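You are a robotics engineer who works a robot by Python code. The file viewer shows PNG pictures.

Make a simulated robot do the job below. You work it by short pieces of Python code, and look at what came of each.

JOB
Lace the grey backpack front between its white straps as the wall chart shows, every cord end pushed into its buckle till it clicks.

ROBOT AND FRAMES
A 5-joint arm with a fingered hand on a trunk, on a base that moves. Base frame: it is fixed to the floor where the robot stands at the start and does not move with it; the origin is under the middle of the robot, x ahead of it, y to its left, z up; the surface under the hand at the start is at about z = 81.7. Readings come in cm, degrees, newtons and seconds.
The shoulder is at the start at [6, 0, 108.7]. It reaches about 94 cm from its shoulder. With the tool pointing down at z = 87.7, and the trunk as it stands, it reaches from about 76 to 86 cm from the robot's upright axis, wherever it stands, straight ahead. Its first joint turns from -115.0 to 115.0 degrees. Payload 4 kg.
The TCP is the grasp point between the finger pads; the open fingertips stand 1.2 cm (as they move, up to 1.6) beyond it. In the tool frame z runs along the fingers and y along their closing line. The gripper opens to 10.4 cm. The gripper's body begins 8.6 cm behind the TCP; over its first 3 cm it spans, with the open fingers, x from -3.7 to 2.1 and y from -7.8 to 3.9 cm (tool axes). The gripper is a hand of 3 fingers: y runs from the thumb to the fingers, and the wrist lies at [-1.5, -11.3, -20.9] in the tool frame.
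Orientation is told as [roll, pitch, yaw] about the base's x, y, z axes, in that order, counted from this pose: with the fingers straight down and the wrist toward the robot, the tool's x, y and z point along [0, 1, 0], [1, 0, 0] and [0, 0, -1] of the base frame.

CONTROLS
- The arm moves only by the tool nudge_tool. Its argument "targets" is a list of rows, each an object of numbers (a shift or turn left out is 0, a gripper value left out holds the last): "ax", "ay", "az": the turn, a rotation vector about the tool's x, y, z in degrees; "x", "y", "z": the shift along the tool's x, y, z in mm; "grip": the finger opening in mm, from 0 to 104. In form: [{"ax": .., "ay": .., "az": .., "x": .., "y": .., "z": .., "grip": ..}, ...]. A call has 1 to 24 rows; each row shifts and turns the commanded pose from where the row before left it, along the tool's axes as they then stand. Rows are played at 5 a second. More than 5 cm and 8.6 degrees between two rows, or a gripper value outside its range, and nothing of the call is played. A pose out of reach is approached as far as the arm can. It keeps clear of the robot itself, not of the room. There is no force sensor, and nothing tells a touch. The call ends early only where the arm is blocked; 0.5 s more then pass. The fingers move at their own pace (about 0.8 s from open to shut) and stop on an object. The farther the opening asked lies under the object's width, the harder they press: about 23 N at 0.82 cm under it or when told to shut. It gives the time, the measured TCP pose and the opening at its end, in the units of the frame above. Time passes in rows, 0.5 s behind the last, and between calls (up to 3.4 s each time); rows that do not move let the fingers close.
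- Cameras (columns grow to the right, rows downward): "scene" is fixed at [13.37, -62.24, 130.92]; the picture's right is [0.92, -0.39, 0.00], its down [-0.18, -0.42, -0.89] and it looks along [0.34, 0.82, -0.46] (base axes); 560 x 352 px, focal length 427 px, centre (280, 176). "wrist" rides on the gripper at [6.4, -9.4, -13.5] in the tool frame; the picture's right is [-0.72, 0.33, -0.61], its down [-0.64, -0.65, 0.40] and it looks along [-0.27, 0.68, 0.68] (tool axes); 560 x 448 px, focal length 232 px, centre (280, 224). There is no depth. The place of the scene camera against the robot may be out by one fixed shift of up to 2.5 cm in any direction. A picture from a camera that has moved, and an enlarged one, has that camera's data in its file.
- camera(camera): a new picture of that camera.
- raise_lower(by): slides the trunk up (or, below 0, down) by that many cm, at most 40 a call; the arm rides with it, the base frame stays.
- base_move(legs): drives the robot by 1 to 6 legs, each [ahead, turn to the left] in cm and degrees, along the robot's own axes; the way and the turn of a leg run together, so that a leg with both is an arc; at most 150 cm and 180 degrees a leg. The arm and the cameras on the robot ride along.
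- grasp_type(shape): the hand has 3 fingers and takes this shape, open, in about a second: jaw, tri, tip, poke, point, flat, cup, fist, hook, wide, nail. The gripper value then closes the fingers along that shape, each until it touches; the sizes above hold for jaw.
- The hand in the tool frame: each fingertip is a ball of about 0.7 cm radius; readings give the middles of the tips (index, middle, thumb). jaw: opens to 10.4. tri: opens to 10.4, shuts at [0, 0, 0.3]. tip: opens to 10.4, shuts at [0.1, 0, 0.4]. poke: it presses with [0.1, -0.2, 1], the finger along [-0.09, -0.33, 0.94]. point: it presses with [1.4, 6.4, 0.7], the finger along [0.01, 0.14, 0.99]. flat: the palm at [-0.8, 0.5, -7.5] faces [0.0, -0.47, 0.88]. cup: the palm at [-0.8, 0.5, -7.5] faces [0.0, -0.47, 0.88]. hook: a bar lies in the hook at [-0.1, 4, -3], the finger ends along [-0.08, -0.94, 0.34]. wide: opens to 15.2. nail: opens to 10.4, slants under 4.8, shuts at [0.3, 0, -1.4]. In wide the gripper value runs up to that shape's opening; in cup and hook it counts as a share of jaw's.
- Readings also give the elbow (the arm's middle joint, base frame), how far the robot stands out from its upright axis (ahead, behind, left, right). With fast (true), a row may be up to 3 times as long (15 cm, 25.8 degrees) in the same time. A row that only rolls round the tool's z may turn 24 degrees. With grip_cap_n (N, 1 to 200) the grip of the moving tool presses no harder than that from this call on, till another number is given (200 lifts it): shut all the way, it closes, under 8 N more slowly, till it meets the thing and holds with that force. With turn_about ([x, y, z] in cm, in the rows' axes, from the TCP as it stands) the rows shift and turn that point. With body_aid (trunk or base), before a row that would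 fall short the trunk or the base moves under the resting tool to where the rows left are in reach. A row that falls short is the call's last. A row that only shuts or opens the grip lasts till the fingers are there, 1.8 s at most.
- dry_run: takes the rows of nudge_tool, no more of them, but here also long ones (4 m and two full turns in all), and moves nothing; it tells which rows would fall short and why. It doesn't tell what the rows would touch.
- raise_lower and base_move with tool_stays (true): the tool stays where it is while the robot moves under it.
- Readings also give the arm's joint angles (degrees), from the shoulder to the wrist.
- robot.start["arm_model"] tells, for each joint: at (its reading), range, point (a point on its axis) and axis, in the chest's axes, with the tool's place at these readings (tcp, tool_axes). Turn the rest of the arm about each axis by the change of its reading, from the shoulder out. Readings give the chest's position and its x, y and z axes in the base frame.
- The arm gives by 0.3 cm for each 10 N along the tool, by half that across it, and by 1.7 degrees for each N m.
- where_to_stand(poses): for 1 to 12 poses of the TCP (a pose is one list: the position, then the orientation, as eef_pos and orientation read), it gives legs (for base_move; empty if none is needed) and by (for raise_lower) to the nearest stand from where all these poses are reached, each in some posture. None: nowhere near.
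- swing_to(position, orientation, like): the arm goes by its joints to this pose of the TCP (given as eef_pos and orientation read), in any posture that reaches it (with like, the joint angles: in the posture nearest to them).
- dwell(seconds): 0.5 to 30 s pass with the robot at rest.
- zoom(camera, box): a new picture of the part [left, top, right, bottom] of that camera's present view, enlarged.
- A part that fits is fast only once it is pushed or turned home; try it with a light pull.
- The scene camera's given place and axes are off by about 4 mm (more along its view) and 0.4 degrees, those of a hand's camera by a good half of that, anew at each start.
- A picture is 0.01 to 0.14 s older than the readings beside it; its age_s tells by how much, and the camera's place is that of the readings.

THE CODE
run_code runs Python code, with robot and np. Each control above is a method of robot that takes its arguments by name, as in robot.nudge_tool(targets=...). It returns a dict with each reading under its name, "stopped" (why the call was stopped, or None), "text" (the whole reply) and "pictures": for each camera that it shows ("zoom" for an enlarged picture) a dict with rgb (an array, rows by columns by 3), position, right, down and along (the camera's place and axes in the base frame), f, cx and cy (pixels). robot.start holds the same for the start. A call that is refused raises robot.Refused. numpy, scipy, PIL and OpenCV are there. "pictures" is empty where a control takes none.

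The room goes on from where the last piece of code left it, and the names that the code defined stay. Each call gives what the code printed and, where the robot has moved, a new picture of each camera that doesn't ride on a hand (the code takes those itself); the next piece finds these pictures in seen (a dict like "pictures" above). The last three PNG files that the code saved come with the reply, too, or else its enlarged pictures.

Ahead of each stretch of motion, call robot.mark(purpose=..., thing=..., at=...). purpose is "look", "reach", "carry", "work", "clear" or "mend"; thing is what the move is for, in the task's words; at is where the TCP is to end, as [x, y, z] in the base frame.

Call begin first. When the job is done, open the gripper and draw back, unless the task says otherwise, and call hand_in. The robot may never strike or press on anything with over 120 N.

Request:
begin()

```text
The code runs in /workdir/runs/start0.
time_s: 0.0
eef_pos: [56.49, 2.4, 101.93]
orientation: [0.5, 0.0, 0.3]
finger_gap: 10.38
shape: jaw
fingertips: [[0.58, 5.73, 0.29], [-1.1, 5.97, 0.37], [0.0, -5.94, 0.21]]
joint angles: [-1.1, 8.6, 0.0, 119.3, 0.0, 15.1, 0.9]
elbow: [14.99, 0.29, 141.8]
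trunk travel left (down, up): [-60.0, 39.0]
robot x, y, heading: [-0.23, -0.29, 0.0]
stands out: [64.0, 28.6, 32.6, 32.6]
chest position: [-0.05, -0.04, 108.73]
chest axes: [[1.0, 0.0, 0.0], [0.0, 1.0, -0.0001], [0.0, 0.0001, 1.0]]
at 0 s; pictures: scene
```

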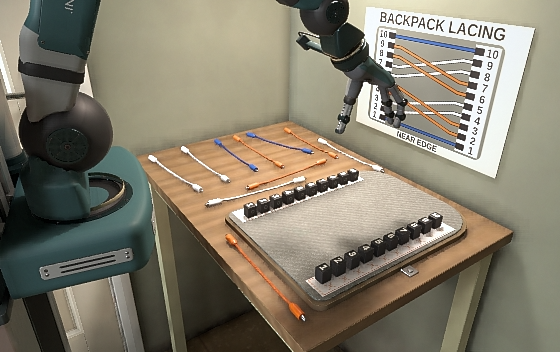

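```python
from PIL import Image
import json
print({k:v for k,v in robot.start.items() if k not in('pictures',)})
def save(p,name,s=1):
    im=Image.fromarray(p['rgb'])
    if s!=1: im=im.resize((int(im.width*s),int(im.height*s)),Image.LANCZOS)
    im.save(name)
r=robot.zoom(camera='scene',box=[355,0,545,185]); zc=r['pictures']['zoom']; save(zc,'chart.png',1.5)
print(zc['rgb'].shape)
r=robot.zoom(camera='scene',box=[130,110,530,340]); save(r['pictures']['zoom'],'table.png',2)
r=robot.camera(camera='wrist'); w0=r['pictures']['wrist']; save(w0,'w0.png',2)
print({k:v for k,v in w0.items() if k!='rgb'})
```

```text
{'stopped': None, 'text': 'time_s: 0.0\neef_pos: [56.49, 2.4, 101.93]\norientation: [0.5, 0.0, 0.3]\nfinger_gap: 10.38\nshape: jaw\nfingertips: [[0.58, 5.73, 0.29], [-1.1, 5.97, 0.37], [0.0, -5.94, 0.21]]\njoint angles: [-1.1, 8.6, 0.0, 119.3, 0.0, 15.1, 0.9]\nelbow: [14.99, 0.29, 141.8]\ntrunk travel left (down, up): [-60.0, 39.0]\nrobot x, y, heading: [-0.23, -0.29, 0.0]\nstands out: [64.0, 28.6, 32.6, 32.6]\nchest position: [-0.05, -0.04, 108.73]\nchest axes: [[1.0, 0.0, 0.0], [0.0, 1.0, -0.0001], [0.0, 0.0001, 1.0]]', 'time_s': 0.0, 'eef_pos': [56.49, 2.4, 101.93], 'orientation': [0.5, 0.0, 0.3], 'finger_gap': 10.38, 'shape': 'jaw', 'fingertips': [[0.58, 5.73, 0.29], [-1.1, 5.97, 0.37], [0.0, -5.94, 0.21]], 'joint angles': [-1.1, 8.6, 0.0, 119.3, 0.0, 15.1, 0.9], 'elbow': [14.99, 0.29, 141.8], 'trunk travel left (down, up)': [-60.0, 39.0], 'robot x, y, heading': [-0.23, -0.29, 0.0], 'stands out': [64.0, 28.6, 32.6, 32.6], 'chest position': [-0.05, -0.04, 108.73], 'chest axes': [[1.0, 0.0, 0.0], [0.0, 1.0, -0.0001], [0.0, 0.0001, 1.0]], 'arm_model': {'at': [-1.06, 8.6, 0.0, 119.31, 0.0, 15.09, 0.87], 'range': [[-112.0, 112.0], [-18.0, 155.0], [0.0, 0.0], [2.0,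 147.0], [0.0, 0.0], [-115.0, 115.0], [-172.0, 172.0]], 'point': [[6.0, -0.01, -9.99], [6.0, -0.01, 0.01], [7.52, 0.02, 10.07], [14.77, 0.15, 33.0], [26.01, 0.36, 28.98], [45.04, 0.72, 14.16], [49.25, 0.79, 8.57]], 'axis': [[0.0, 0.0001, -1.0], [-0.0186, 0.9998, 0.0001], [0.0, 0.0, 0.0], [-0.0186, 0.9998, 0.0001], [0.0, 0.0, 0.0], [-0.0186, 0.9998, 0.0001], [0.6016, 0.0112, -0.7987]], 'slides': [False, False, False, False, False, False, False], 'tcp': [56.37, 2.49, -6.75], 'tool_axes': [[-0.0065, 0.9999, 0.0092], [1.0, 0.0065, -0.0001], [-0.0002, 0.0092, -1.0]]}}
(352, 560, 3)
{'position': array([ 46.87,   8.66, 115.5 ]), 'right': array([ 0.3322, -0.722 ,  0.6069]), 'down': array([-0.6489, -0.6419, -0.4086]), 'along': array([ 0.6845, -0.2581, -0.6818]), 'f': 231.5, 'cx': 280.0, 'cy': 224.0, 'age_s': 0.022}
at 0 s; pictures: chart.png, table.png, w0.png
```

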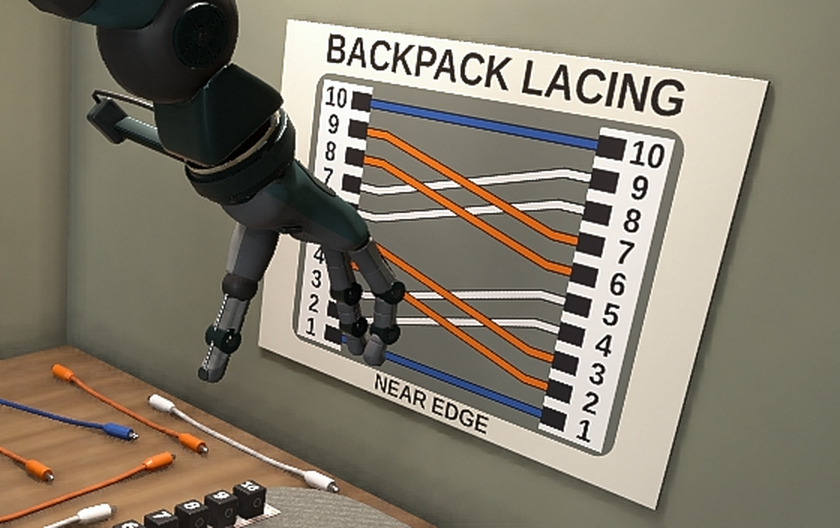

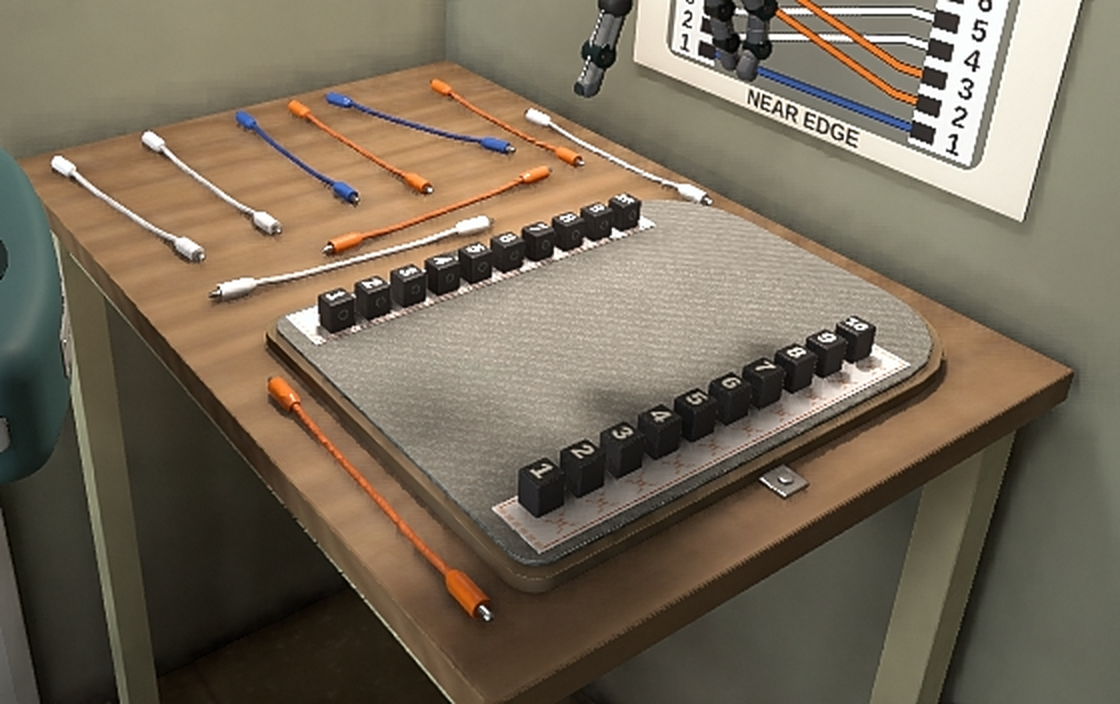

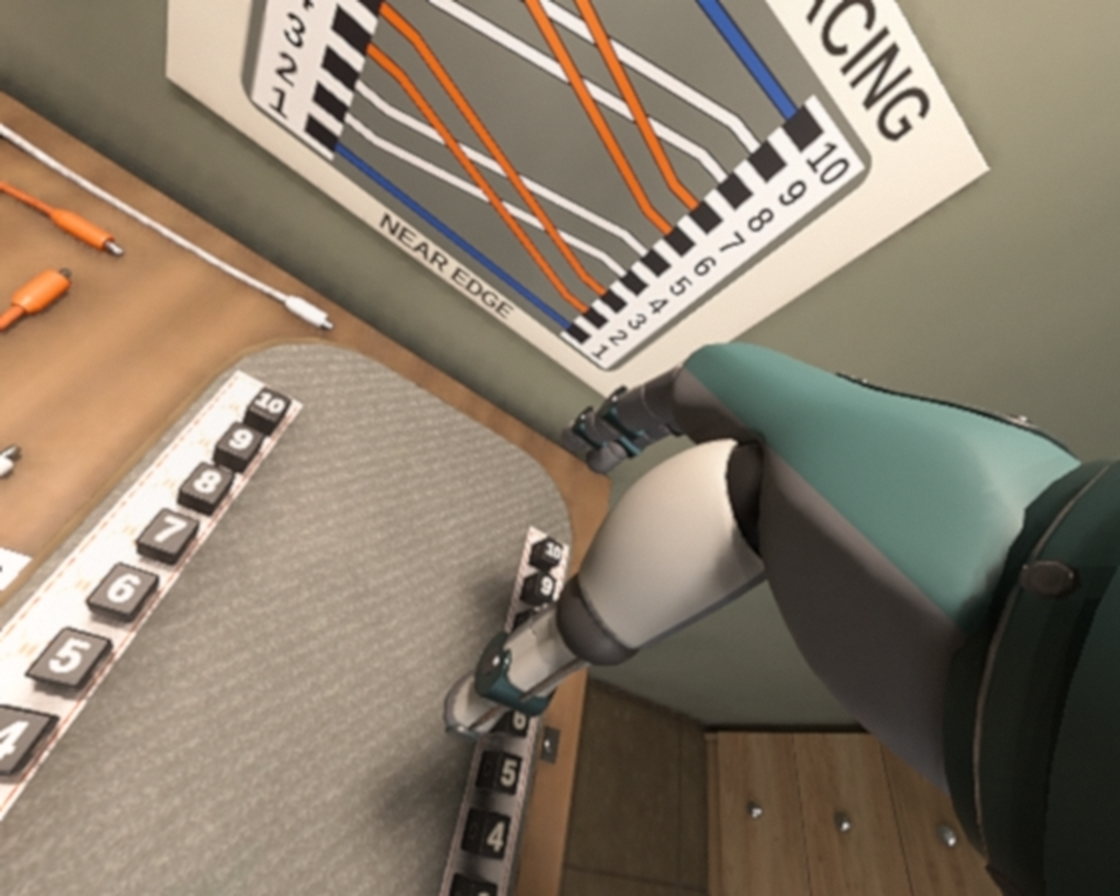

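```python
sc=robot.start['pictures']['scene']
print({k:v for k,v in sc.items() if k!='rgb'})
def Z(cam,box,name=None,s=1):
    p=robot.zoom(camera=cam,box=list(box))['pictures']['zoom']
    if name: save(p,name,s)
    return p
a=Z('scene',[235,170,328,228],'a.png',2)
print({k:v for k,v in a.items() if k!='rgb'})
b=Z('scene',[305,240,398,298],'b.png',2)
c=Z('scene',[250,275,343,333],'c.png',2)
```

```text
{'position': array([ 13.37, -62.24, 130.92]), 'right': array([ 0.9228, -0.3853,  0.    ]), 'down': array([-0.1765, -0.4228, -0.8889]), 'along': array([ 0.3424,  0.8202, -0.4582]), 'f': 427.2, 'cx': 280.0, 'cy': 176.0, 'age_s': 0.035}
{'position': array([ 13.37, -62.24, 130.92]), 'right': array([ 0.9228, -0.3853,  0.    ]), 'down': array([-0.1765, -0.4228, -0.8889]), 'along': array([ 0.3424,  0.8202, -0.4582]), 'f': 2572.3, 'cx': 271.0, 'cy': 37.5, 'age_s': 0.035}
at 0 s; pictures: a.png, b.png, c.png
```

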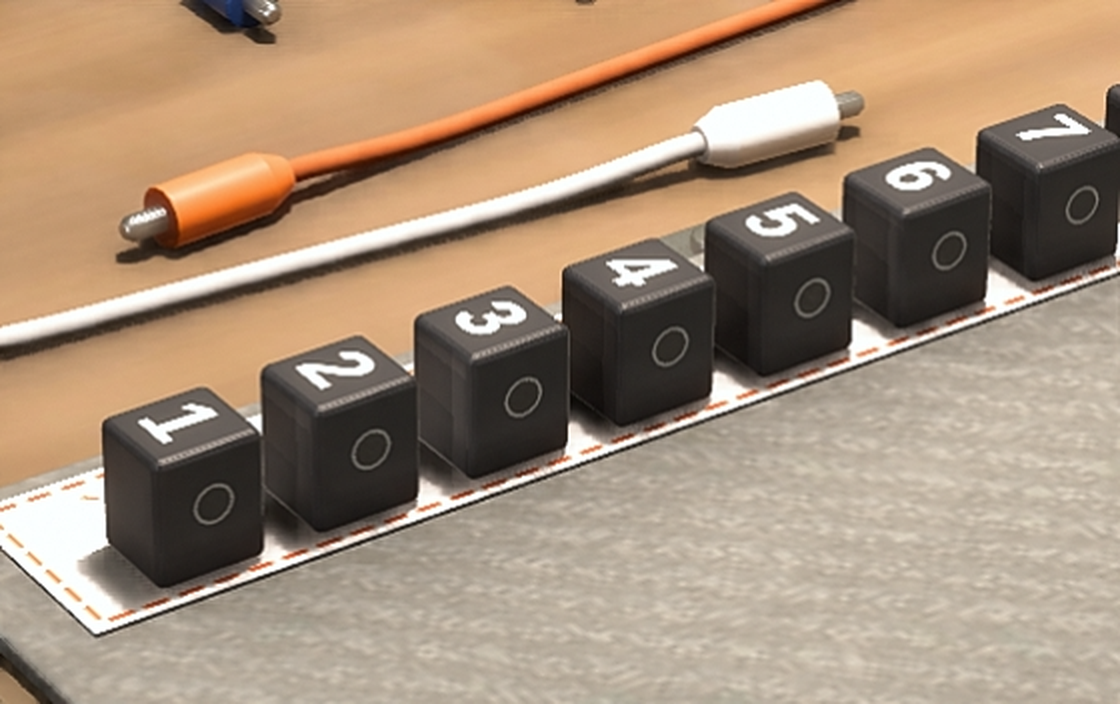

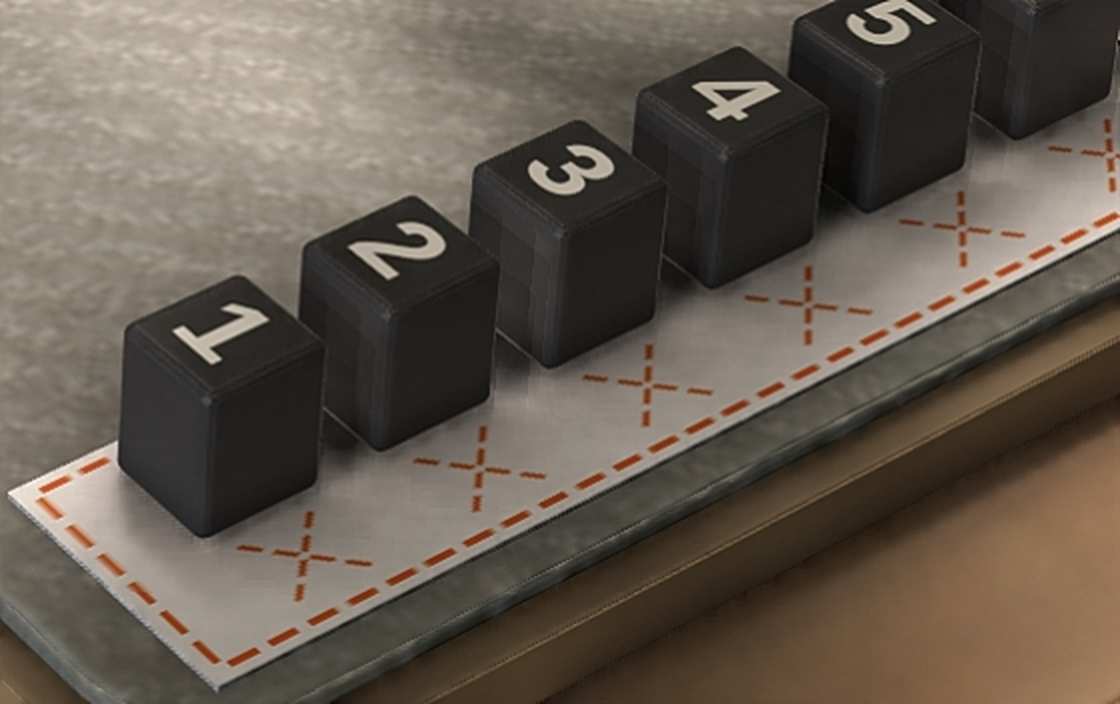

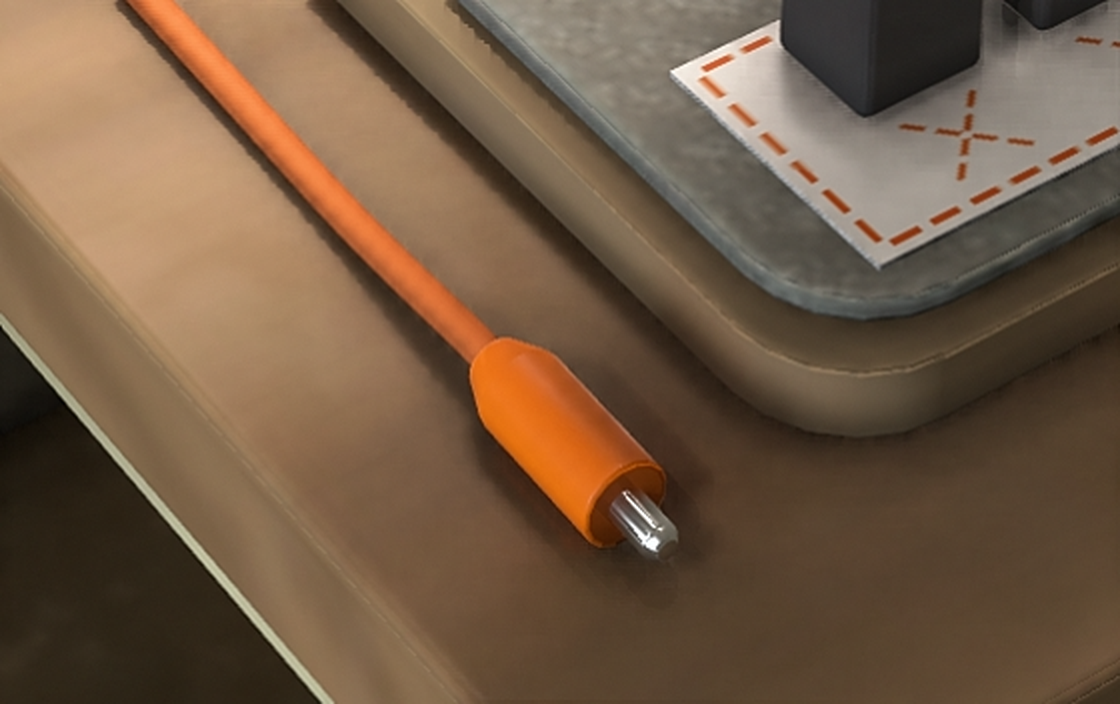

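```python
import cv2
def mosaic(cam,box,S=6):
    W,H=(560,352) if cam=='scene' else (560,448)
    f0=None
    l,t,r_,b=box
    out=np.zeros((int((b-t)*S),int((r_-l)*S),3),np.uint8)
    base=robot.camera(camera=cam)['pictures'][cam]
    tw,th=W/S,H/S
    xs=np.arange(l,r_,tw-3); ys=np.arange(t,b,th-3)
    for y in ys:
        for x in xs:
            x0=min(x,W-tw); y0=min(y,H-th)
            p=Z(cam,[int(x0),int(y0),int(x0)+int(tw),int(y0)+int(th)])
            k=base['f']*S/p['f']
            # pixel centres at +0.5
            M=np.array([[k,0,(base['cx']-l)*S-k*p['cx']+0.5*k-0.5],[0,k,(base['cy']-t)*S-k*p['cy']+0.5*k-0.5]])
            wimg=cv2.warpAffine(p['rgb'],M,(out.shape[1],out.shape[0]),flags=cv2.INTER_CUBIC,borderMode=cv2.BORDER_REPLICATE)
            m=np.zeros(p['rgb'].shape[:2],np.uint8); m[1:-1,1:-1]=1
            m=cv2.warpAffine(m,M,(out.shape[1],out.shape[0]),flags=cv2.INTER_NEAREST)
            out[m>0]=wimg[m>0]
    d=dict(base); d['rgb']=out; d['f']=base['f']*S; d['cx']=(base['cx']-l)*S; d['cy']=(base['cy']-t)*S
    return d
def ray(p,u,v):
    d=np.array(p['along'])+np.array(p['right'])*(u-p['cx'])/p['f']+np.array(p['down'])*(v-p['cy'])/p['f']
    return d/np.linalg.norm(d)
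def onz(p,u,v,z):
    d=ray(p,u,v); o=np.array(p['position']); return o+d*(z-o[2])/d[2]
def proj(p,X):
    X=np.array(X,float)-np.array(p['position'])
    zz=X@np.array(p['along'])
    return np.stack([p['cx']+p['f']*(X@np.array(p['right']))/zz,p['cy']+p['f']*(X@np.array(p['down']))/zz],-1)
def ortho(p,z,xr,yr,k=15):
    # top view: up = +x, left = +y
    xs=np.arange(xr[1],xr[0],-1/k); ys=np.arange(yr[1],yr[0],-1/k)
    X,Y=np.meshgrid(xs,ys,indexing='ij')
    P=np.stack([X,Y,np.full_like(X,z)],-1)
    uv=proj(p,P)-0.5
    im=cv2.remap(p['rgb'],uv[...,0].astype(np.float32),uv[...,1].astype(np.float32),cv2.INTER_LINEAR)
    return im
def grid(im,xr,yr,k,step=5):
    im=im.copy()
    for x in np.arange(np.ceil(xr[0]/step)*step,xr[1],step):
        v=int(round((xr[1]-x)*k)); im[v:v+1,::3]=(0,255,255); cv2.putText(im,'%g'%x,(2,v-2),0,0.45,(255,255,0),1)
    for y in np.arange(np.ceil(yr[0]/step)*step,yr[1],step):
        u=int(round((yr[1]-y)*k)); im[::3,u:u+1]=(0,255,255); cv2.putText(im,'%g'%y,(u+2,12),0,0.45,(255,255,0),1)
    return im
import time
t=time.time()
S0=mosaic('scene',[130,110,530,340]); print(time.time()-t)
W0=mosaic('wrist',[0,0,330,448],4); print(time.time()-t)
save(S0,'S0.png'); save(W0,'W0.png')
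xr,yr=(25,90),(-35,65)
Image.fromarray(grid(ortho(S0,81.0,xr,yr,15),xr,yr,15)).save('o.png')
print(robot.camera(camera='scene')['time_s'] if 'time_s' in robot.camera(camera='scene') else '')
```

```text
32.72425580024719
49.003023862838745
at 0 s; pictures: W0.png, o.png
```

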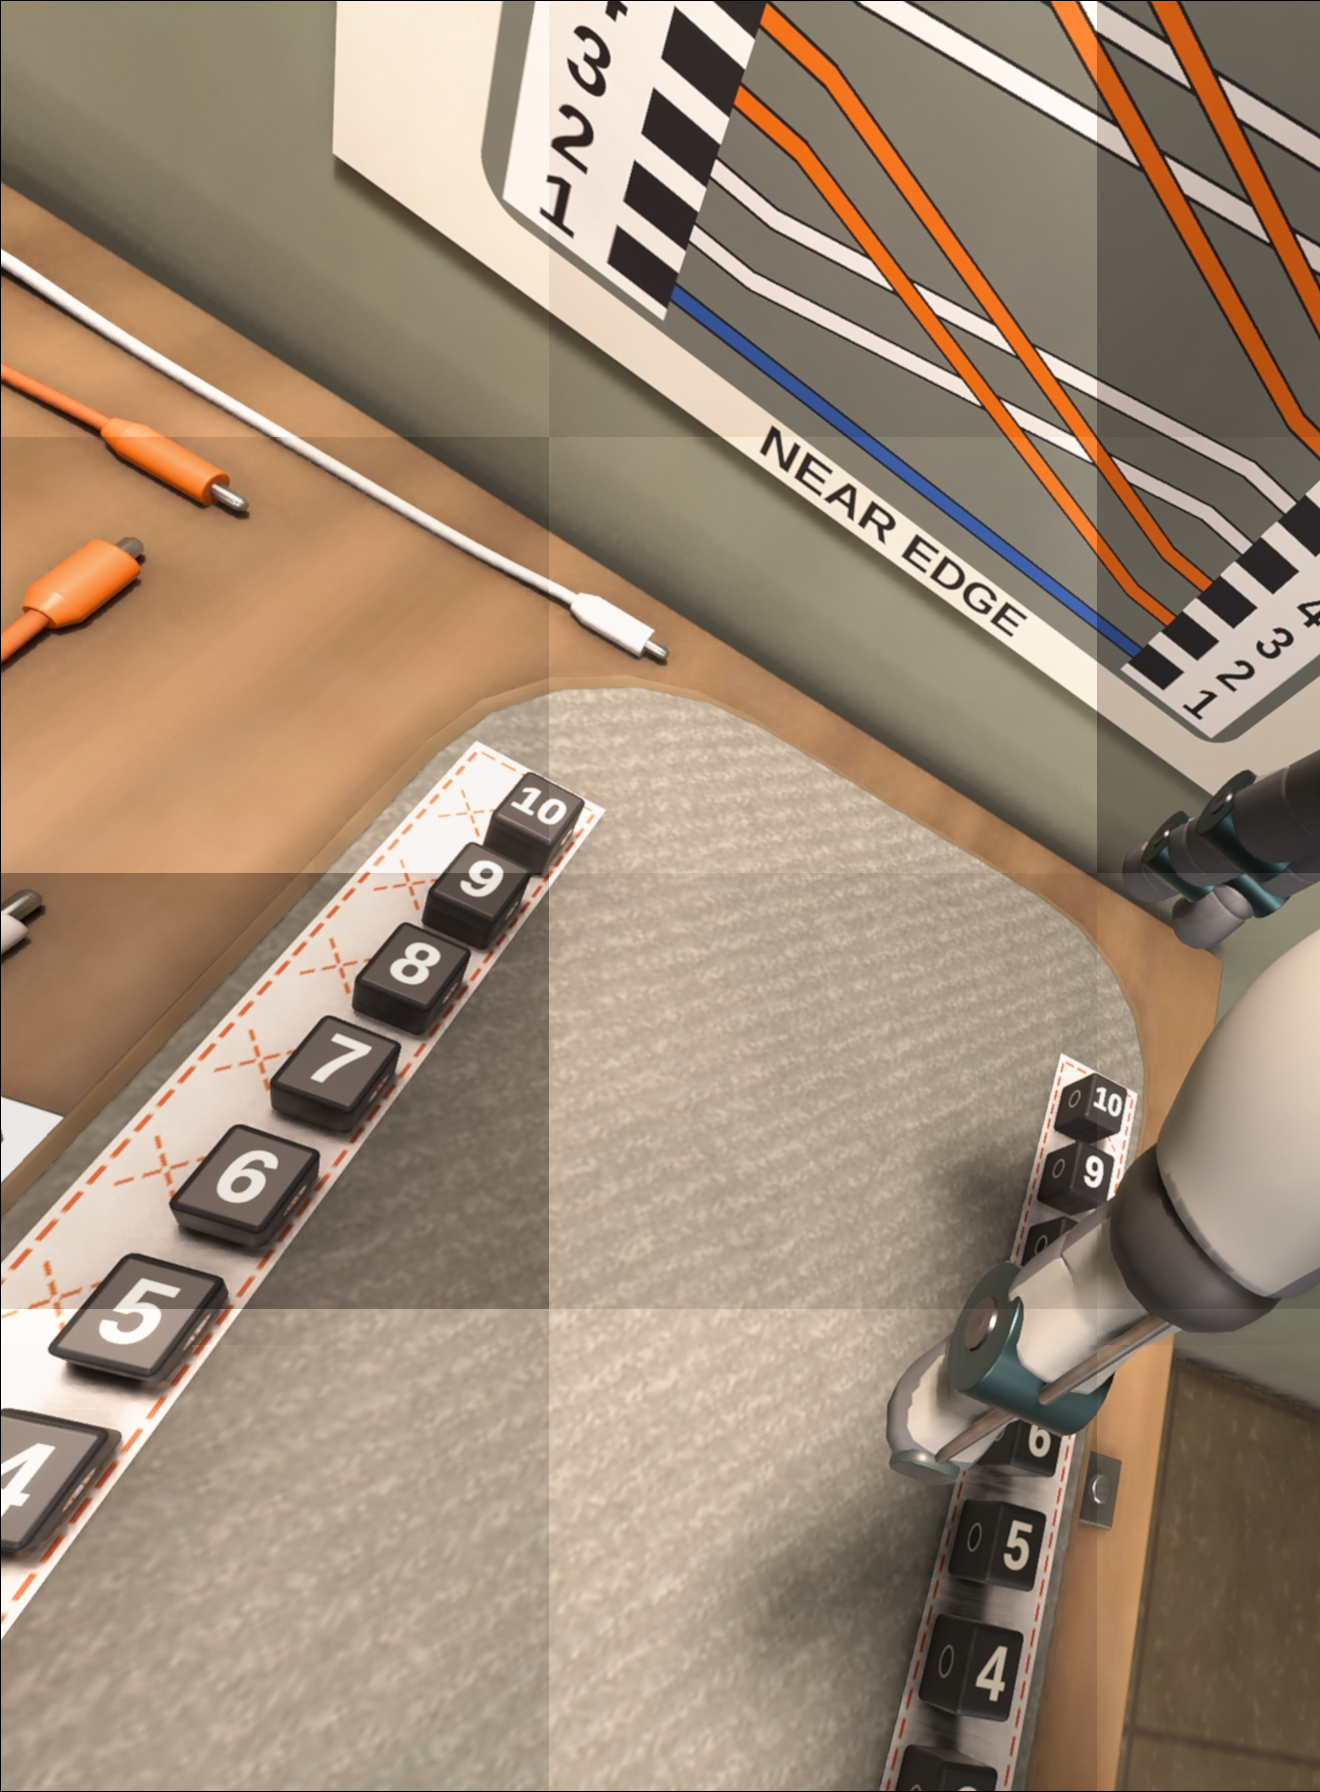

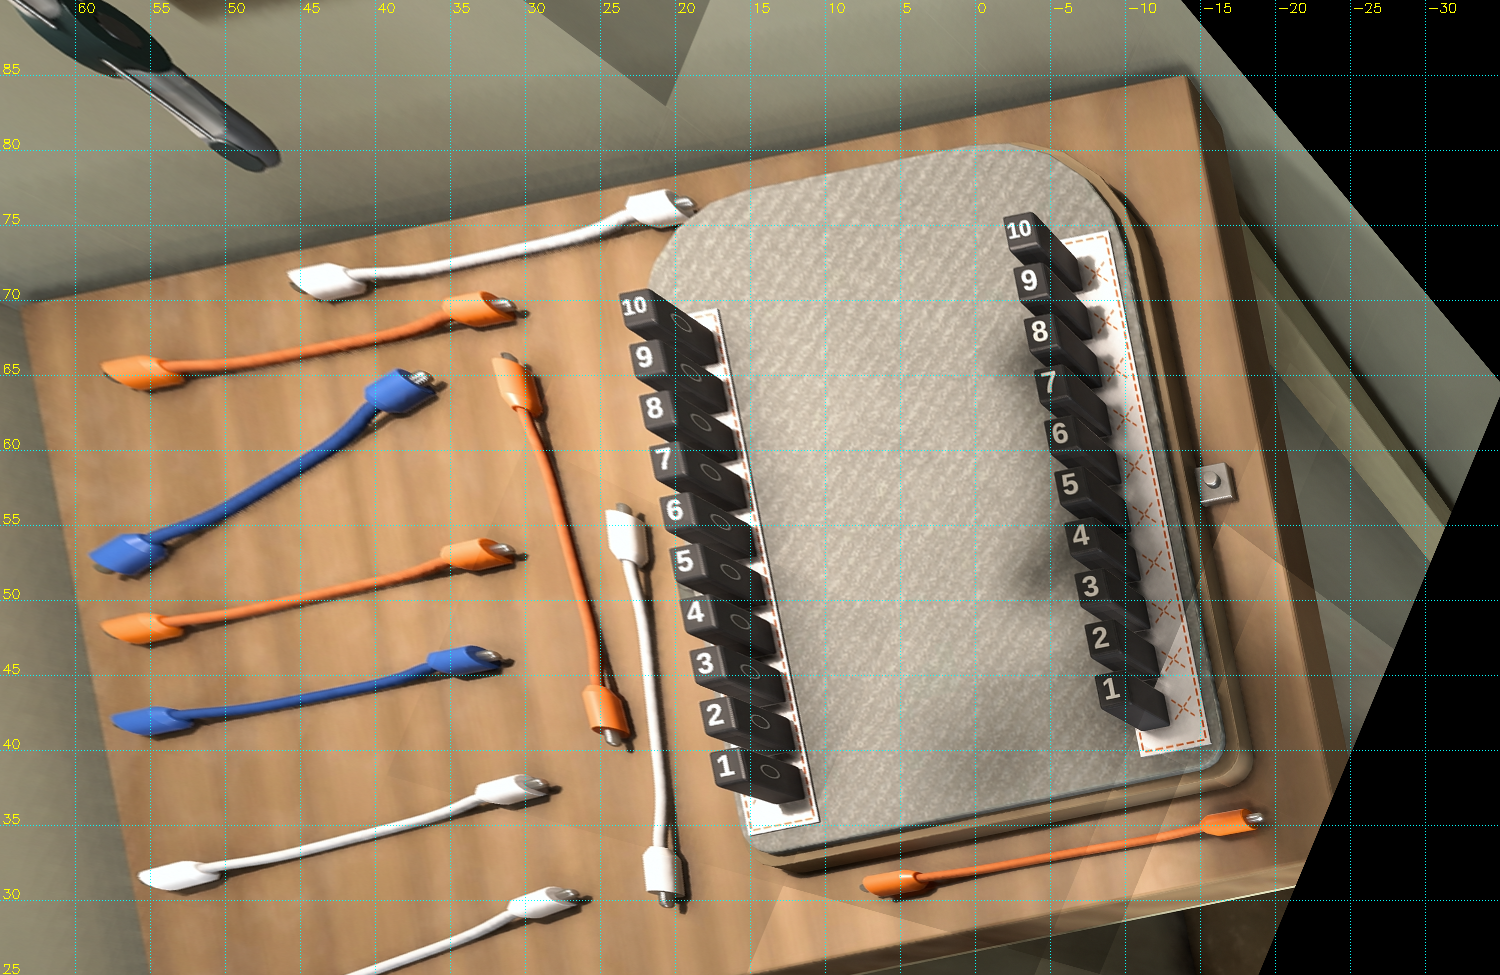

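```python
import os; print(os.getcwd(), os.listdir('.'))
a=Z('scene',[375,25,475,150],'a.png',2)
b=Z('wrist',[200,0,440,150],'b.png',2)
c=Z('scene',[320,70,420,140],'c.png',2)
```

```text
/workdir/runs/start0 ['table.png', 'now.json', '.link', '.new', 'a.png', '.mark', 'c.png', '.shown', 'chart.png', 'printed.txt', 'W0.png', 'w0.png', 'pics', 'S0.png', 'o.png', 'b.png']
at 0 s; pictures: a.png, b.png, c.png
```

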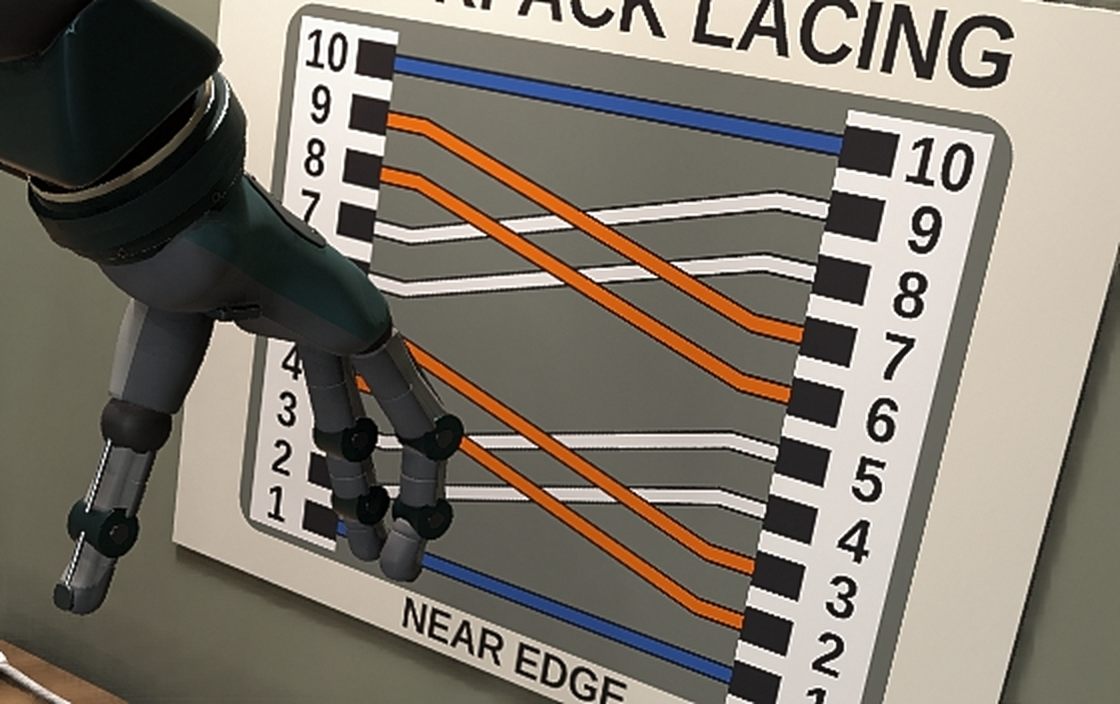

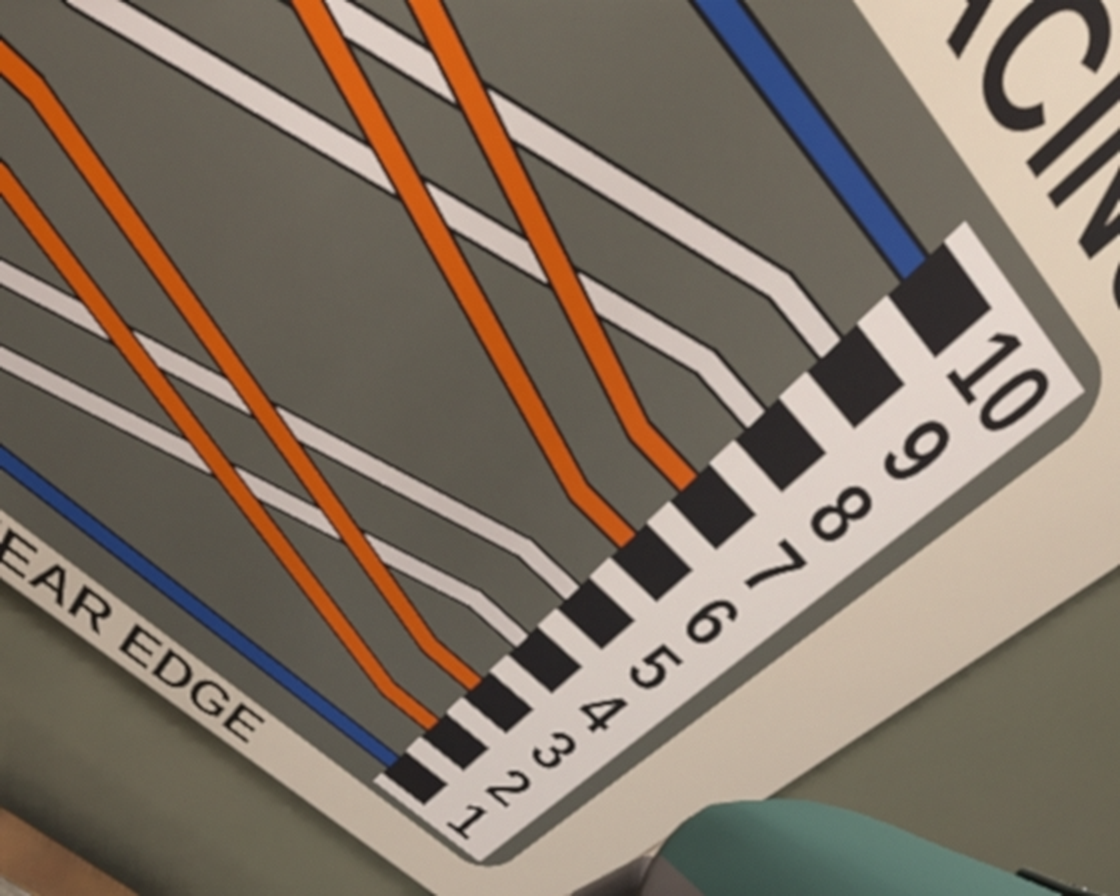

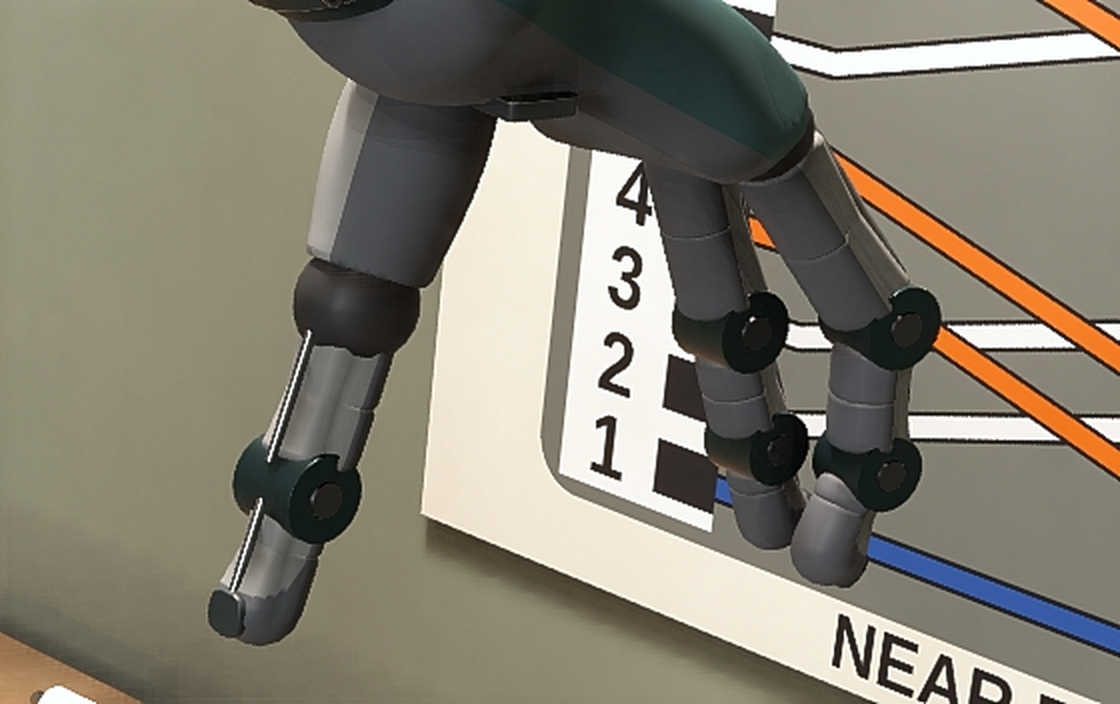

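View /workdir/runs/start0/S0.png

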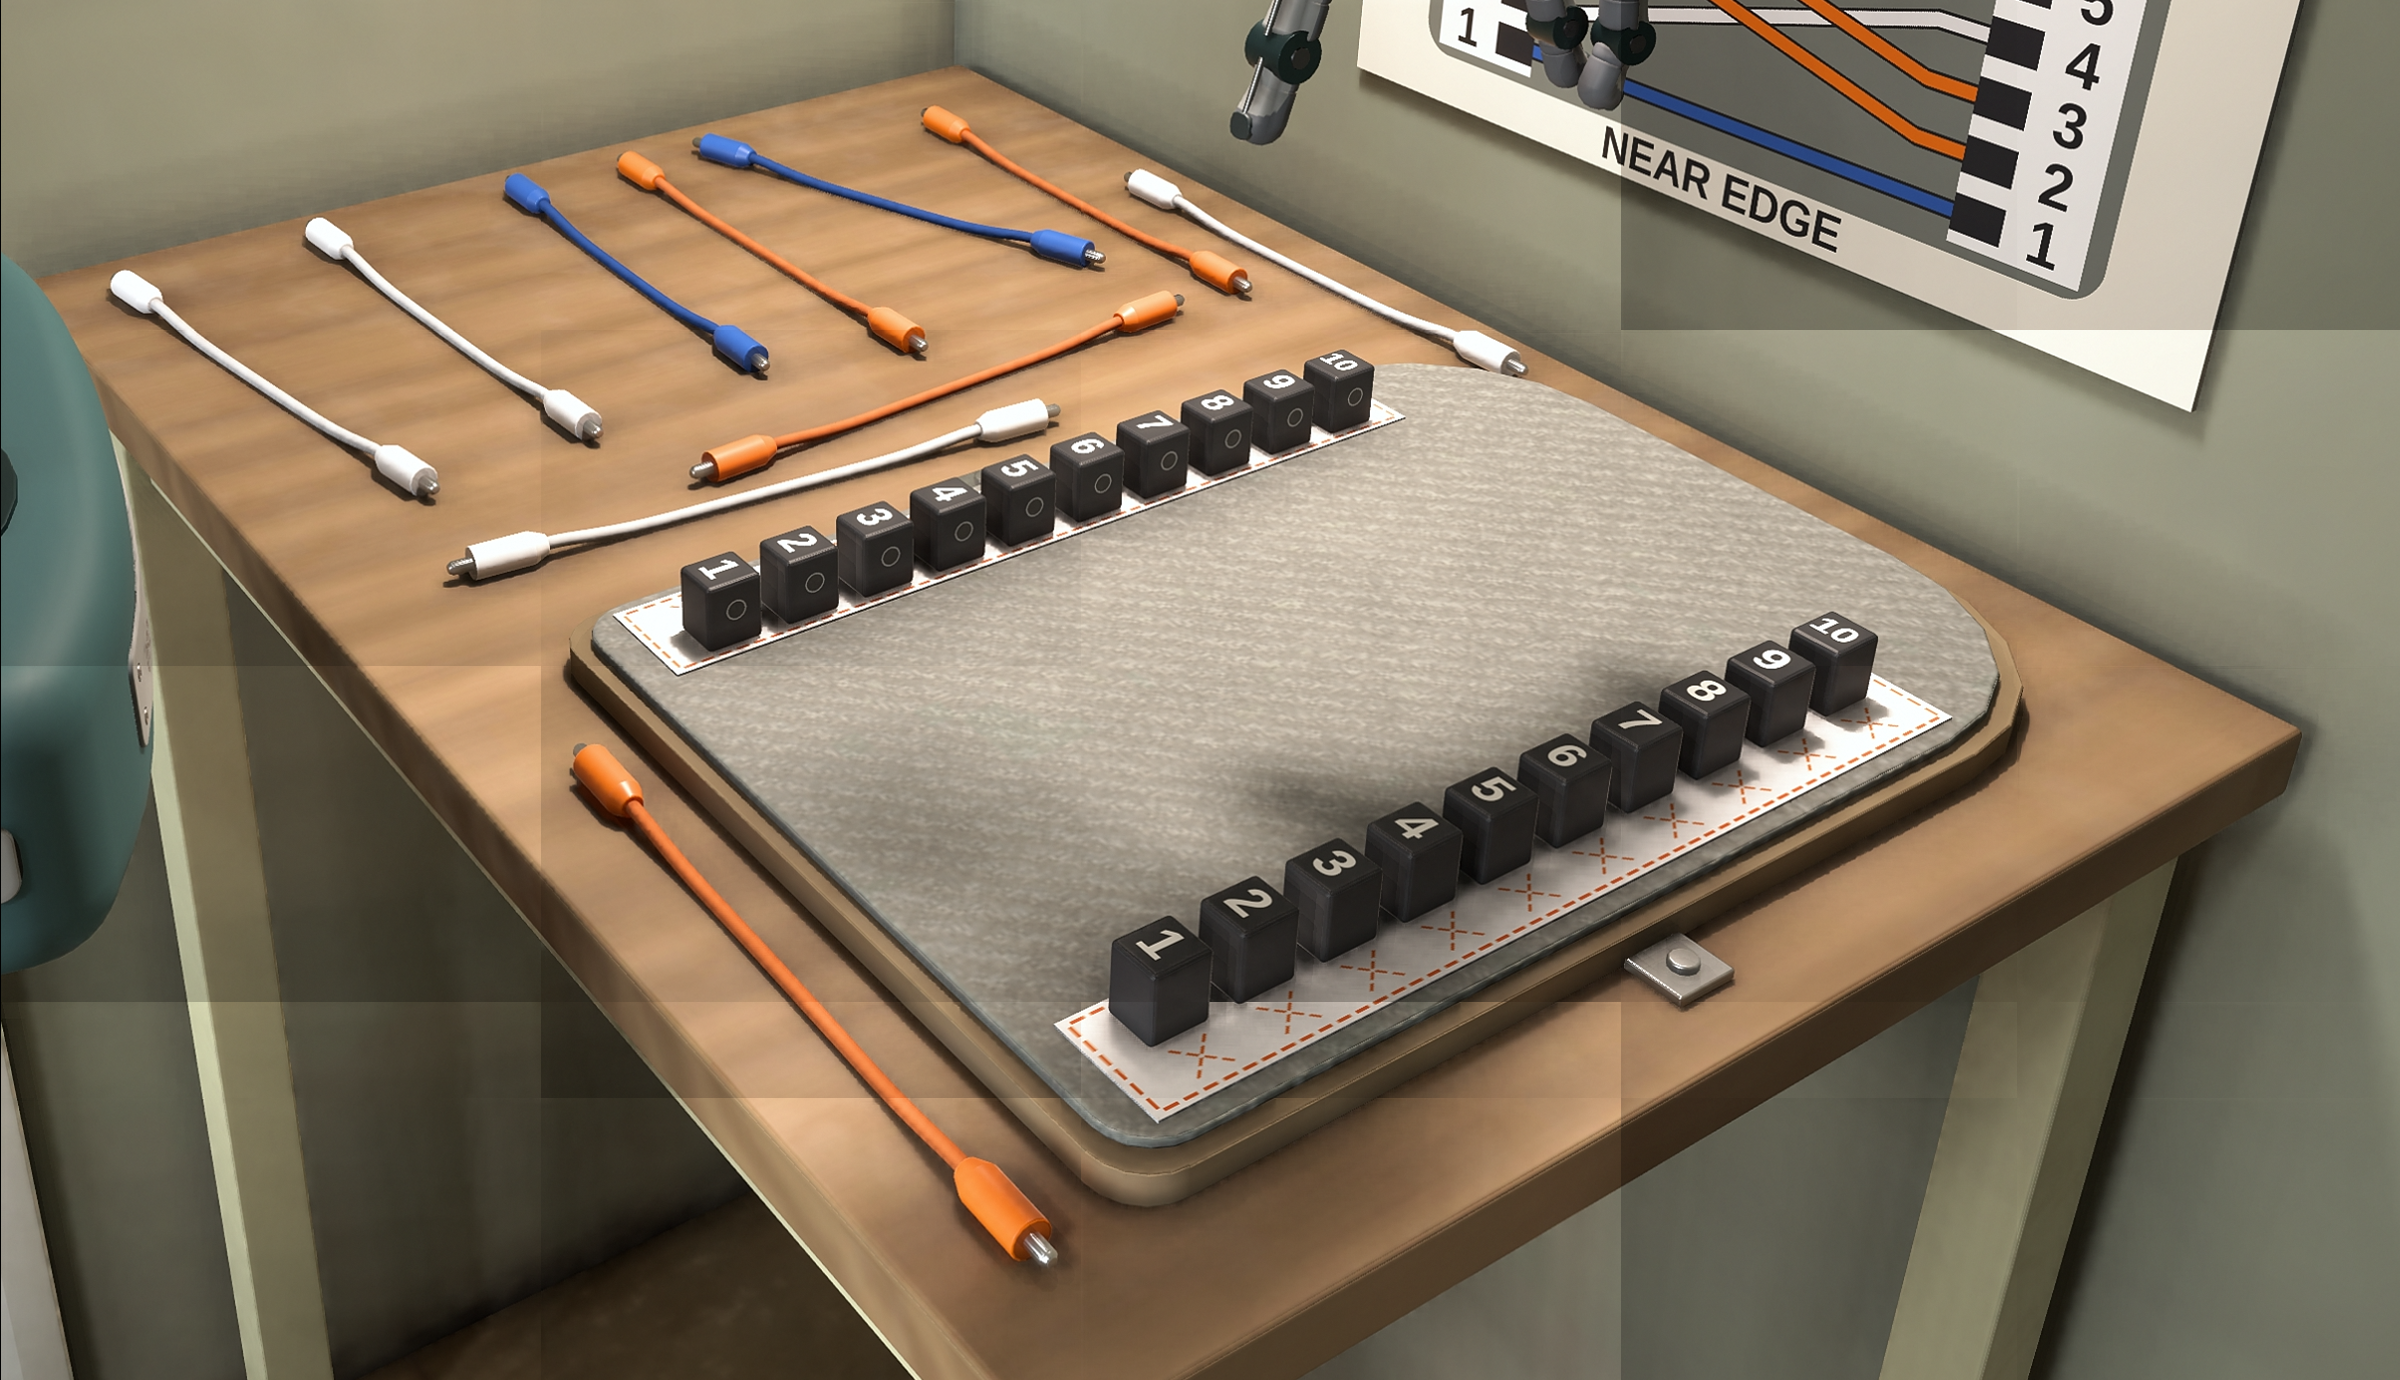

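```python
from scipy.spatial.transform import Rotation as Rot
from scipy.optimize import least_squares
np.set_printoptions(precision=2,suppress=True,linewidth=160)
R0=np.array([[0,1,0],[1,0,0],[0,0,-1.]]).T
def rpy2R(o): return Rot.from_euler('xyz',o,degrees=True).as_matrix()@R0
def R2rpy(R): return Rot.from_matrix(R@R0.T).as_euler('xyz',degrees=True)
def pose(r):
    T=np.eye(4); T[:3,:3]=rpy2R(r['orientation']); T[:3,3]=r['eef_pos']; return T
st=robot.start; Ts=pose(st)
obsS={}; obsW={}
for i,uv in enumerate([(736,609),(815,582),(890,556),(963,531),(1034,506),(1102,483),(1169,460),(1233,438),(1295,417),(1355,396)]): obsS[('ring',1,i+1)]=uv
for i,uv in enumerate([(1202,1055),(1288,1012),(1372,970),(1453,931),(1529,892),(1603,856),(1675,821),(1743,787),(1808,753),(1870,722)]): obsS[('X',-1,i+1)]=uv
obsS.update({('so',1,-1):(612,615),('si',1,-1):(678,675),('si',1,1):(1405,418),('si',-1,-1):(1055,1024),('so',-1,-1):(1158,1122),('so',-1,1):(1952,716)})
obsW={('so',1,1):(476,741),('si',1,1):(605,810),('si',-1,1):(1060,1054),('so',-1,1):(1137,1094)}
for i,uv in {10:(470,812),9:(408,883),8:(339,965),7:(258,1060),6:(165,1170),5:(54,1299)}.items(): obsW[('X',1,i)]=uv
for i,uv in {10:(1074,1099),9:(1058,1168),8:(1042,1245),5:(974,1537),4:(946,1662)}.items(): obsW[('ring',-1,i)]=uv
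def feat(k,g):
    pitch,vf,h,vx,vi,vo,ul=g
    t,s,i=k
    if t=='ring': return np.array([(i-5.5)*pitch,s*vf,h])
    if t=='X': return np.array([(i-5.5)*pitch,s*vx,0])
    if t=='si': return np.array([i*ul,s*vi,0])
    if t=='so': return np.array([i*ul,s*vo,0])
def Rz(a): return Rot.from_euler('z',a,degrees=True).as_matrix()
def adj(p,dp,dr):
    q=dict(p); R=Rot.from_rotvec(np.radians(dr)).as_matrix()
    q['position']=np.array(p['position'])+dp
    r_=np.array(p['right'],float); a_=np.array(p['along'],float); a_/=np.linalg.norm(a_); r_-=a_*(a_@r_); r_/=np.linalg.norm(r_)
    q['right']=R@r_; q['along']=R@a_; q['down']=R@np.cross(a_,r_)
    return q
tipsW=[Ts[:3,:3]@np.array(t)+Ts[:3,3] for t in st['fingertips']]
tipobs=[(320+x/11.2-5.5,70+y/11.2) for x,y in [(764,515),(829,550),(268,608)]]
def res(x):
    c=x[:3]; yaw=x[3]; g=x[4:11]
    S=adj(S0,x[11:14],x[14:17]); W=adj(W0,x[17:20],x[20:23])
    o=[]
    for k,uv in obsS.items(): o+=list((proj(S,c+Rz(yaw)@feat(k,g))-np.array(uv)-0.5)/1.0)
    for k,uv in obsW.items(): o+=list((proj(W,c+Rz(yaw)@feat(k,g))-np.array(uv)-0.5)/1.0)
    o+=list(x[11:14]/1.5)+list(x[14:17]/0.3)+list(x[17:20]/0.15)+list(x[20:23]/0.2)+[(c[2]-81.75)/0.1]
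    return np.array(o)
x0=np.r_[55,3,81.7,11,3.3,11,1.7,14,10.5,15.5,17.5,np.zeros(12)]
s=least_squares(res,x0); print(s.x, np.abs(s.fun).max(), np.std(s.fun))
xb=s.x
S=adj(S0,xb[11:14],xb[14:17])
print([proj(S,t) for t in tipsW])
im=S0['rgb'][0:200,1180:1720].copy(); im=cv2.resize(im,None,fx=2.5,fy=2.5,interpolation=cv2.INTER_CUBIC)
for t in tipsW:
    uv=(proj(S,t)-[1180,0])*2.5; d=np.linalg.norm(t-S['position']); cv2.circle(im,tuple(int(a) for a in uv),int(0.7/d*S['f']*2.5),(0,255,0),1)
Image.fromarray(im).save('a.png')
```

```text
[51.72  1.69 81.75 11.8   3.2  10.95  1.54 13.87 10.58 15.17 16.95 -1.29  0.36 -0.89  0.01 -0.17  0.35  0.01 -0.    0.01 -0.09 -0.   -0.12] 1.4322489780192882 0.5122859801976597
[array([1566.85,   62.38]), array([1604.1,   80.8]), array([1261.95,  114.98])]
at 0 s; pictures: a.png
```

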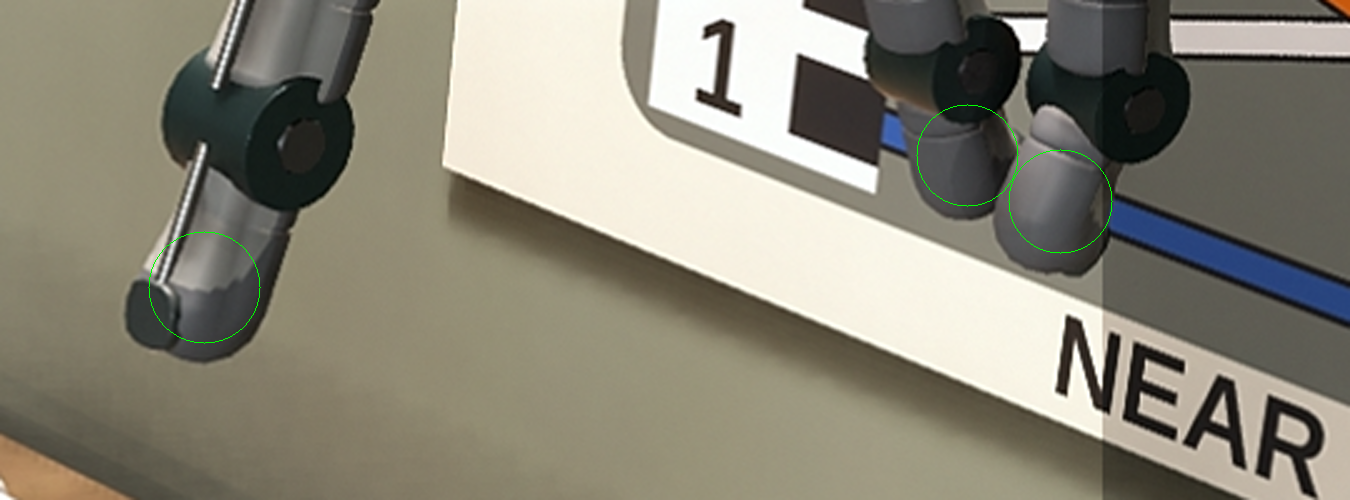

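```python
S=adj(S0,xb[11:14],xb[14:17]); W=adj(W0,xb[17:20],xb[20:23])
def tri(*a):
    A=np.zeros((3,3)); b=np.zeros(3); L=[]
    for p,uv in a:
        d=ray(p,*uv); M=np.eye(3)-np.outer(d,d); A+=M; b+=M@np.array(p['position']); L.append((M,np.array(p['position'])))
    X=np.linalg.solve(A,b); return X,[round(float(np.linalg.norm(M@(X-o))),3) for M,o in L]
YAW=xb[3]; Rt=Rz(YAW)
tt=lambda X:np.array(X)@Rt
for a,b in [((667,655),(1524,369)),((247,508),(1249,287)),((137,543),(1182,299)),((36,897),(1059,409)),((1222,962),(2301,735))]:
    X,e=tri((W,a),(S,b)); print(X,tt(X),e)
print('bp',tt(xb[:3]))
def ortho_t(p,z,xr,yr,k=15):
    xs=np.arange(xr[1],xr[0],-1/k); ys=np.arange(yr[1],yr[0],-1/k)
    X,Y=np.meshgrid(xs,ys,indexing='ij')
    P=np.stack([X,Y,np.full_like(X,z)],-1)@Rt.T
    uv=proj(p,P)-0.5
    return cv2.remap(p['rgb'],uv[...,0].astype(np.float32),uv[...,1].astype(np.float32),cv2.INTER_LINEAR)
xr,yr=(20,85),(-40,55)
Image.fromarray(grid(ortho_t(S,80.8,xr,yr,16),xr,yr,16)).save('o.png')
a=Z('scene',[0,100,330,352],'a.png',2)
b=Z('scene',[380,200,560,352],'b.png',2)
```

```text
[74.36 18.96 80.82] [76.66  3.35 80.82] [0.006, 0.006]
[67.46 30.65 80.89] [72.31 16.2  80.89] [0.013, 0.013]
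[64.13 30.9  80.75] [69.09 17.13 80.75] [0.01, 0.01]
[54.28 23.2  80.75] [57.88 11.61 80.75] [0.009, 0.009]
[ 84.32 -12.79  79.7 ] [ 79.92 -29.76  79.7 ] [0.057, 0.057]
bp [50.97 -8.92 81.75]
at 0 s; pictures: o.png, a.png, b.png
```

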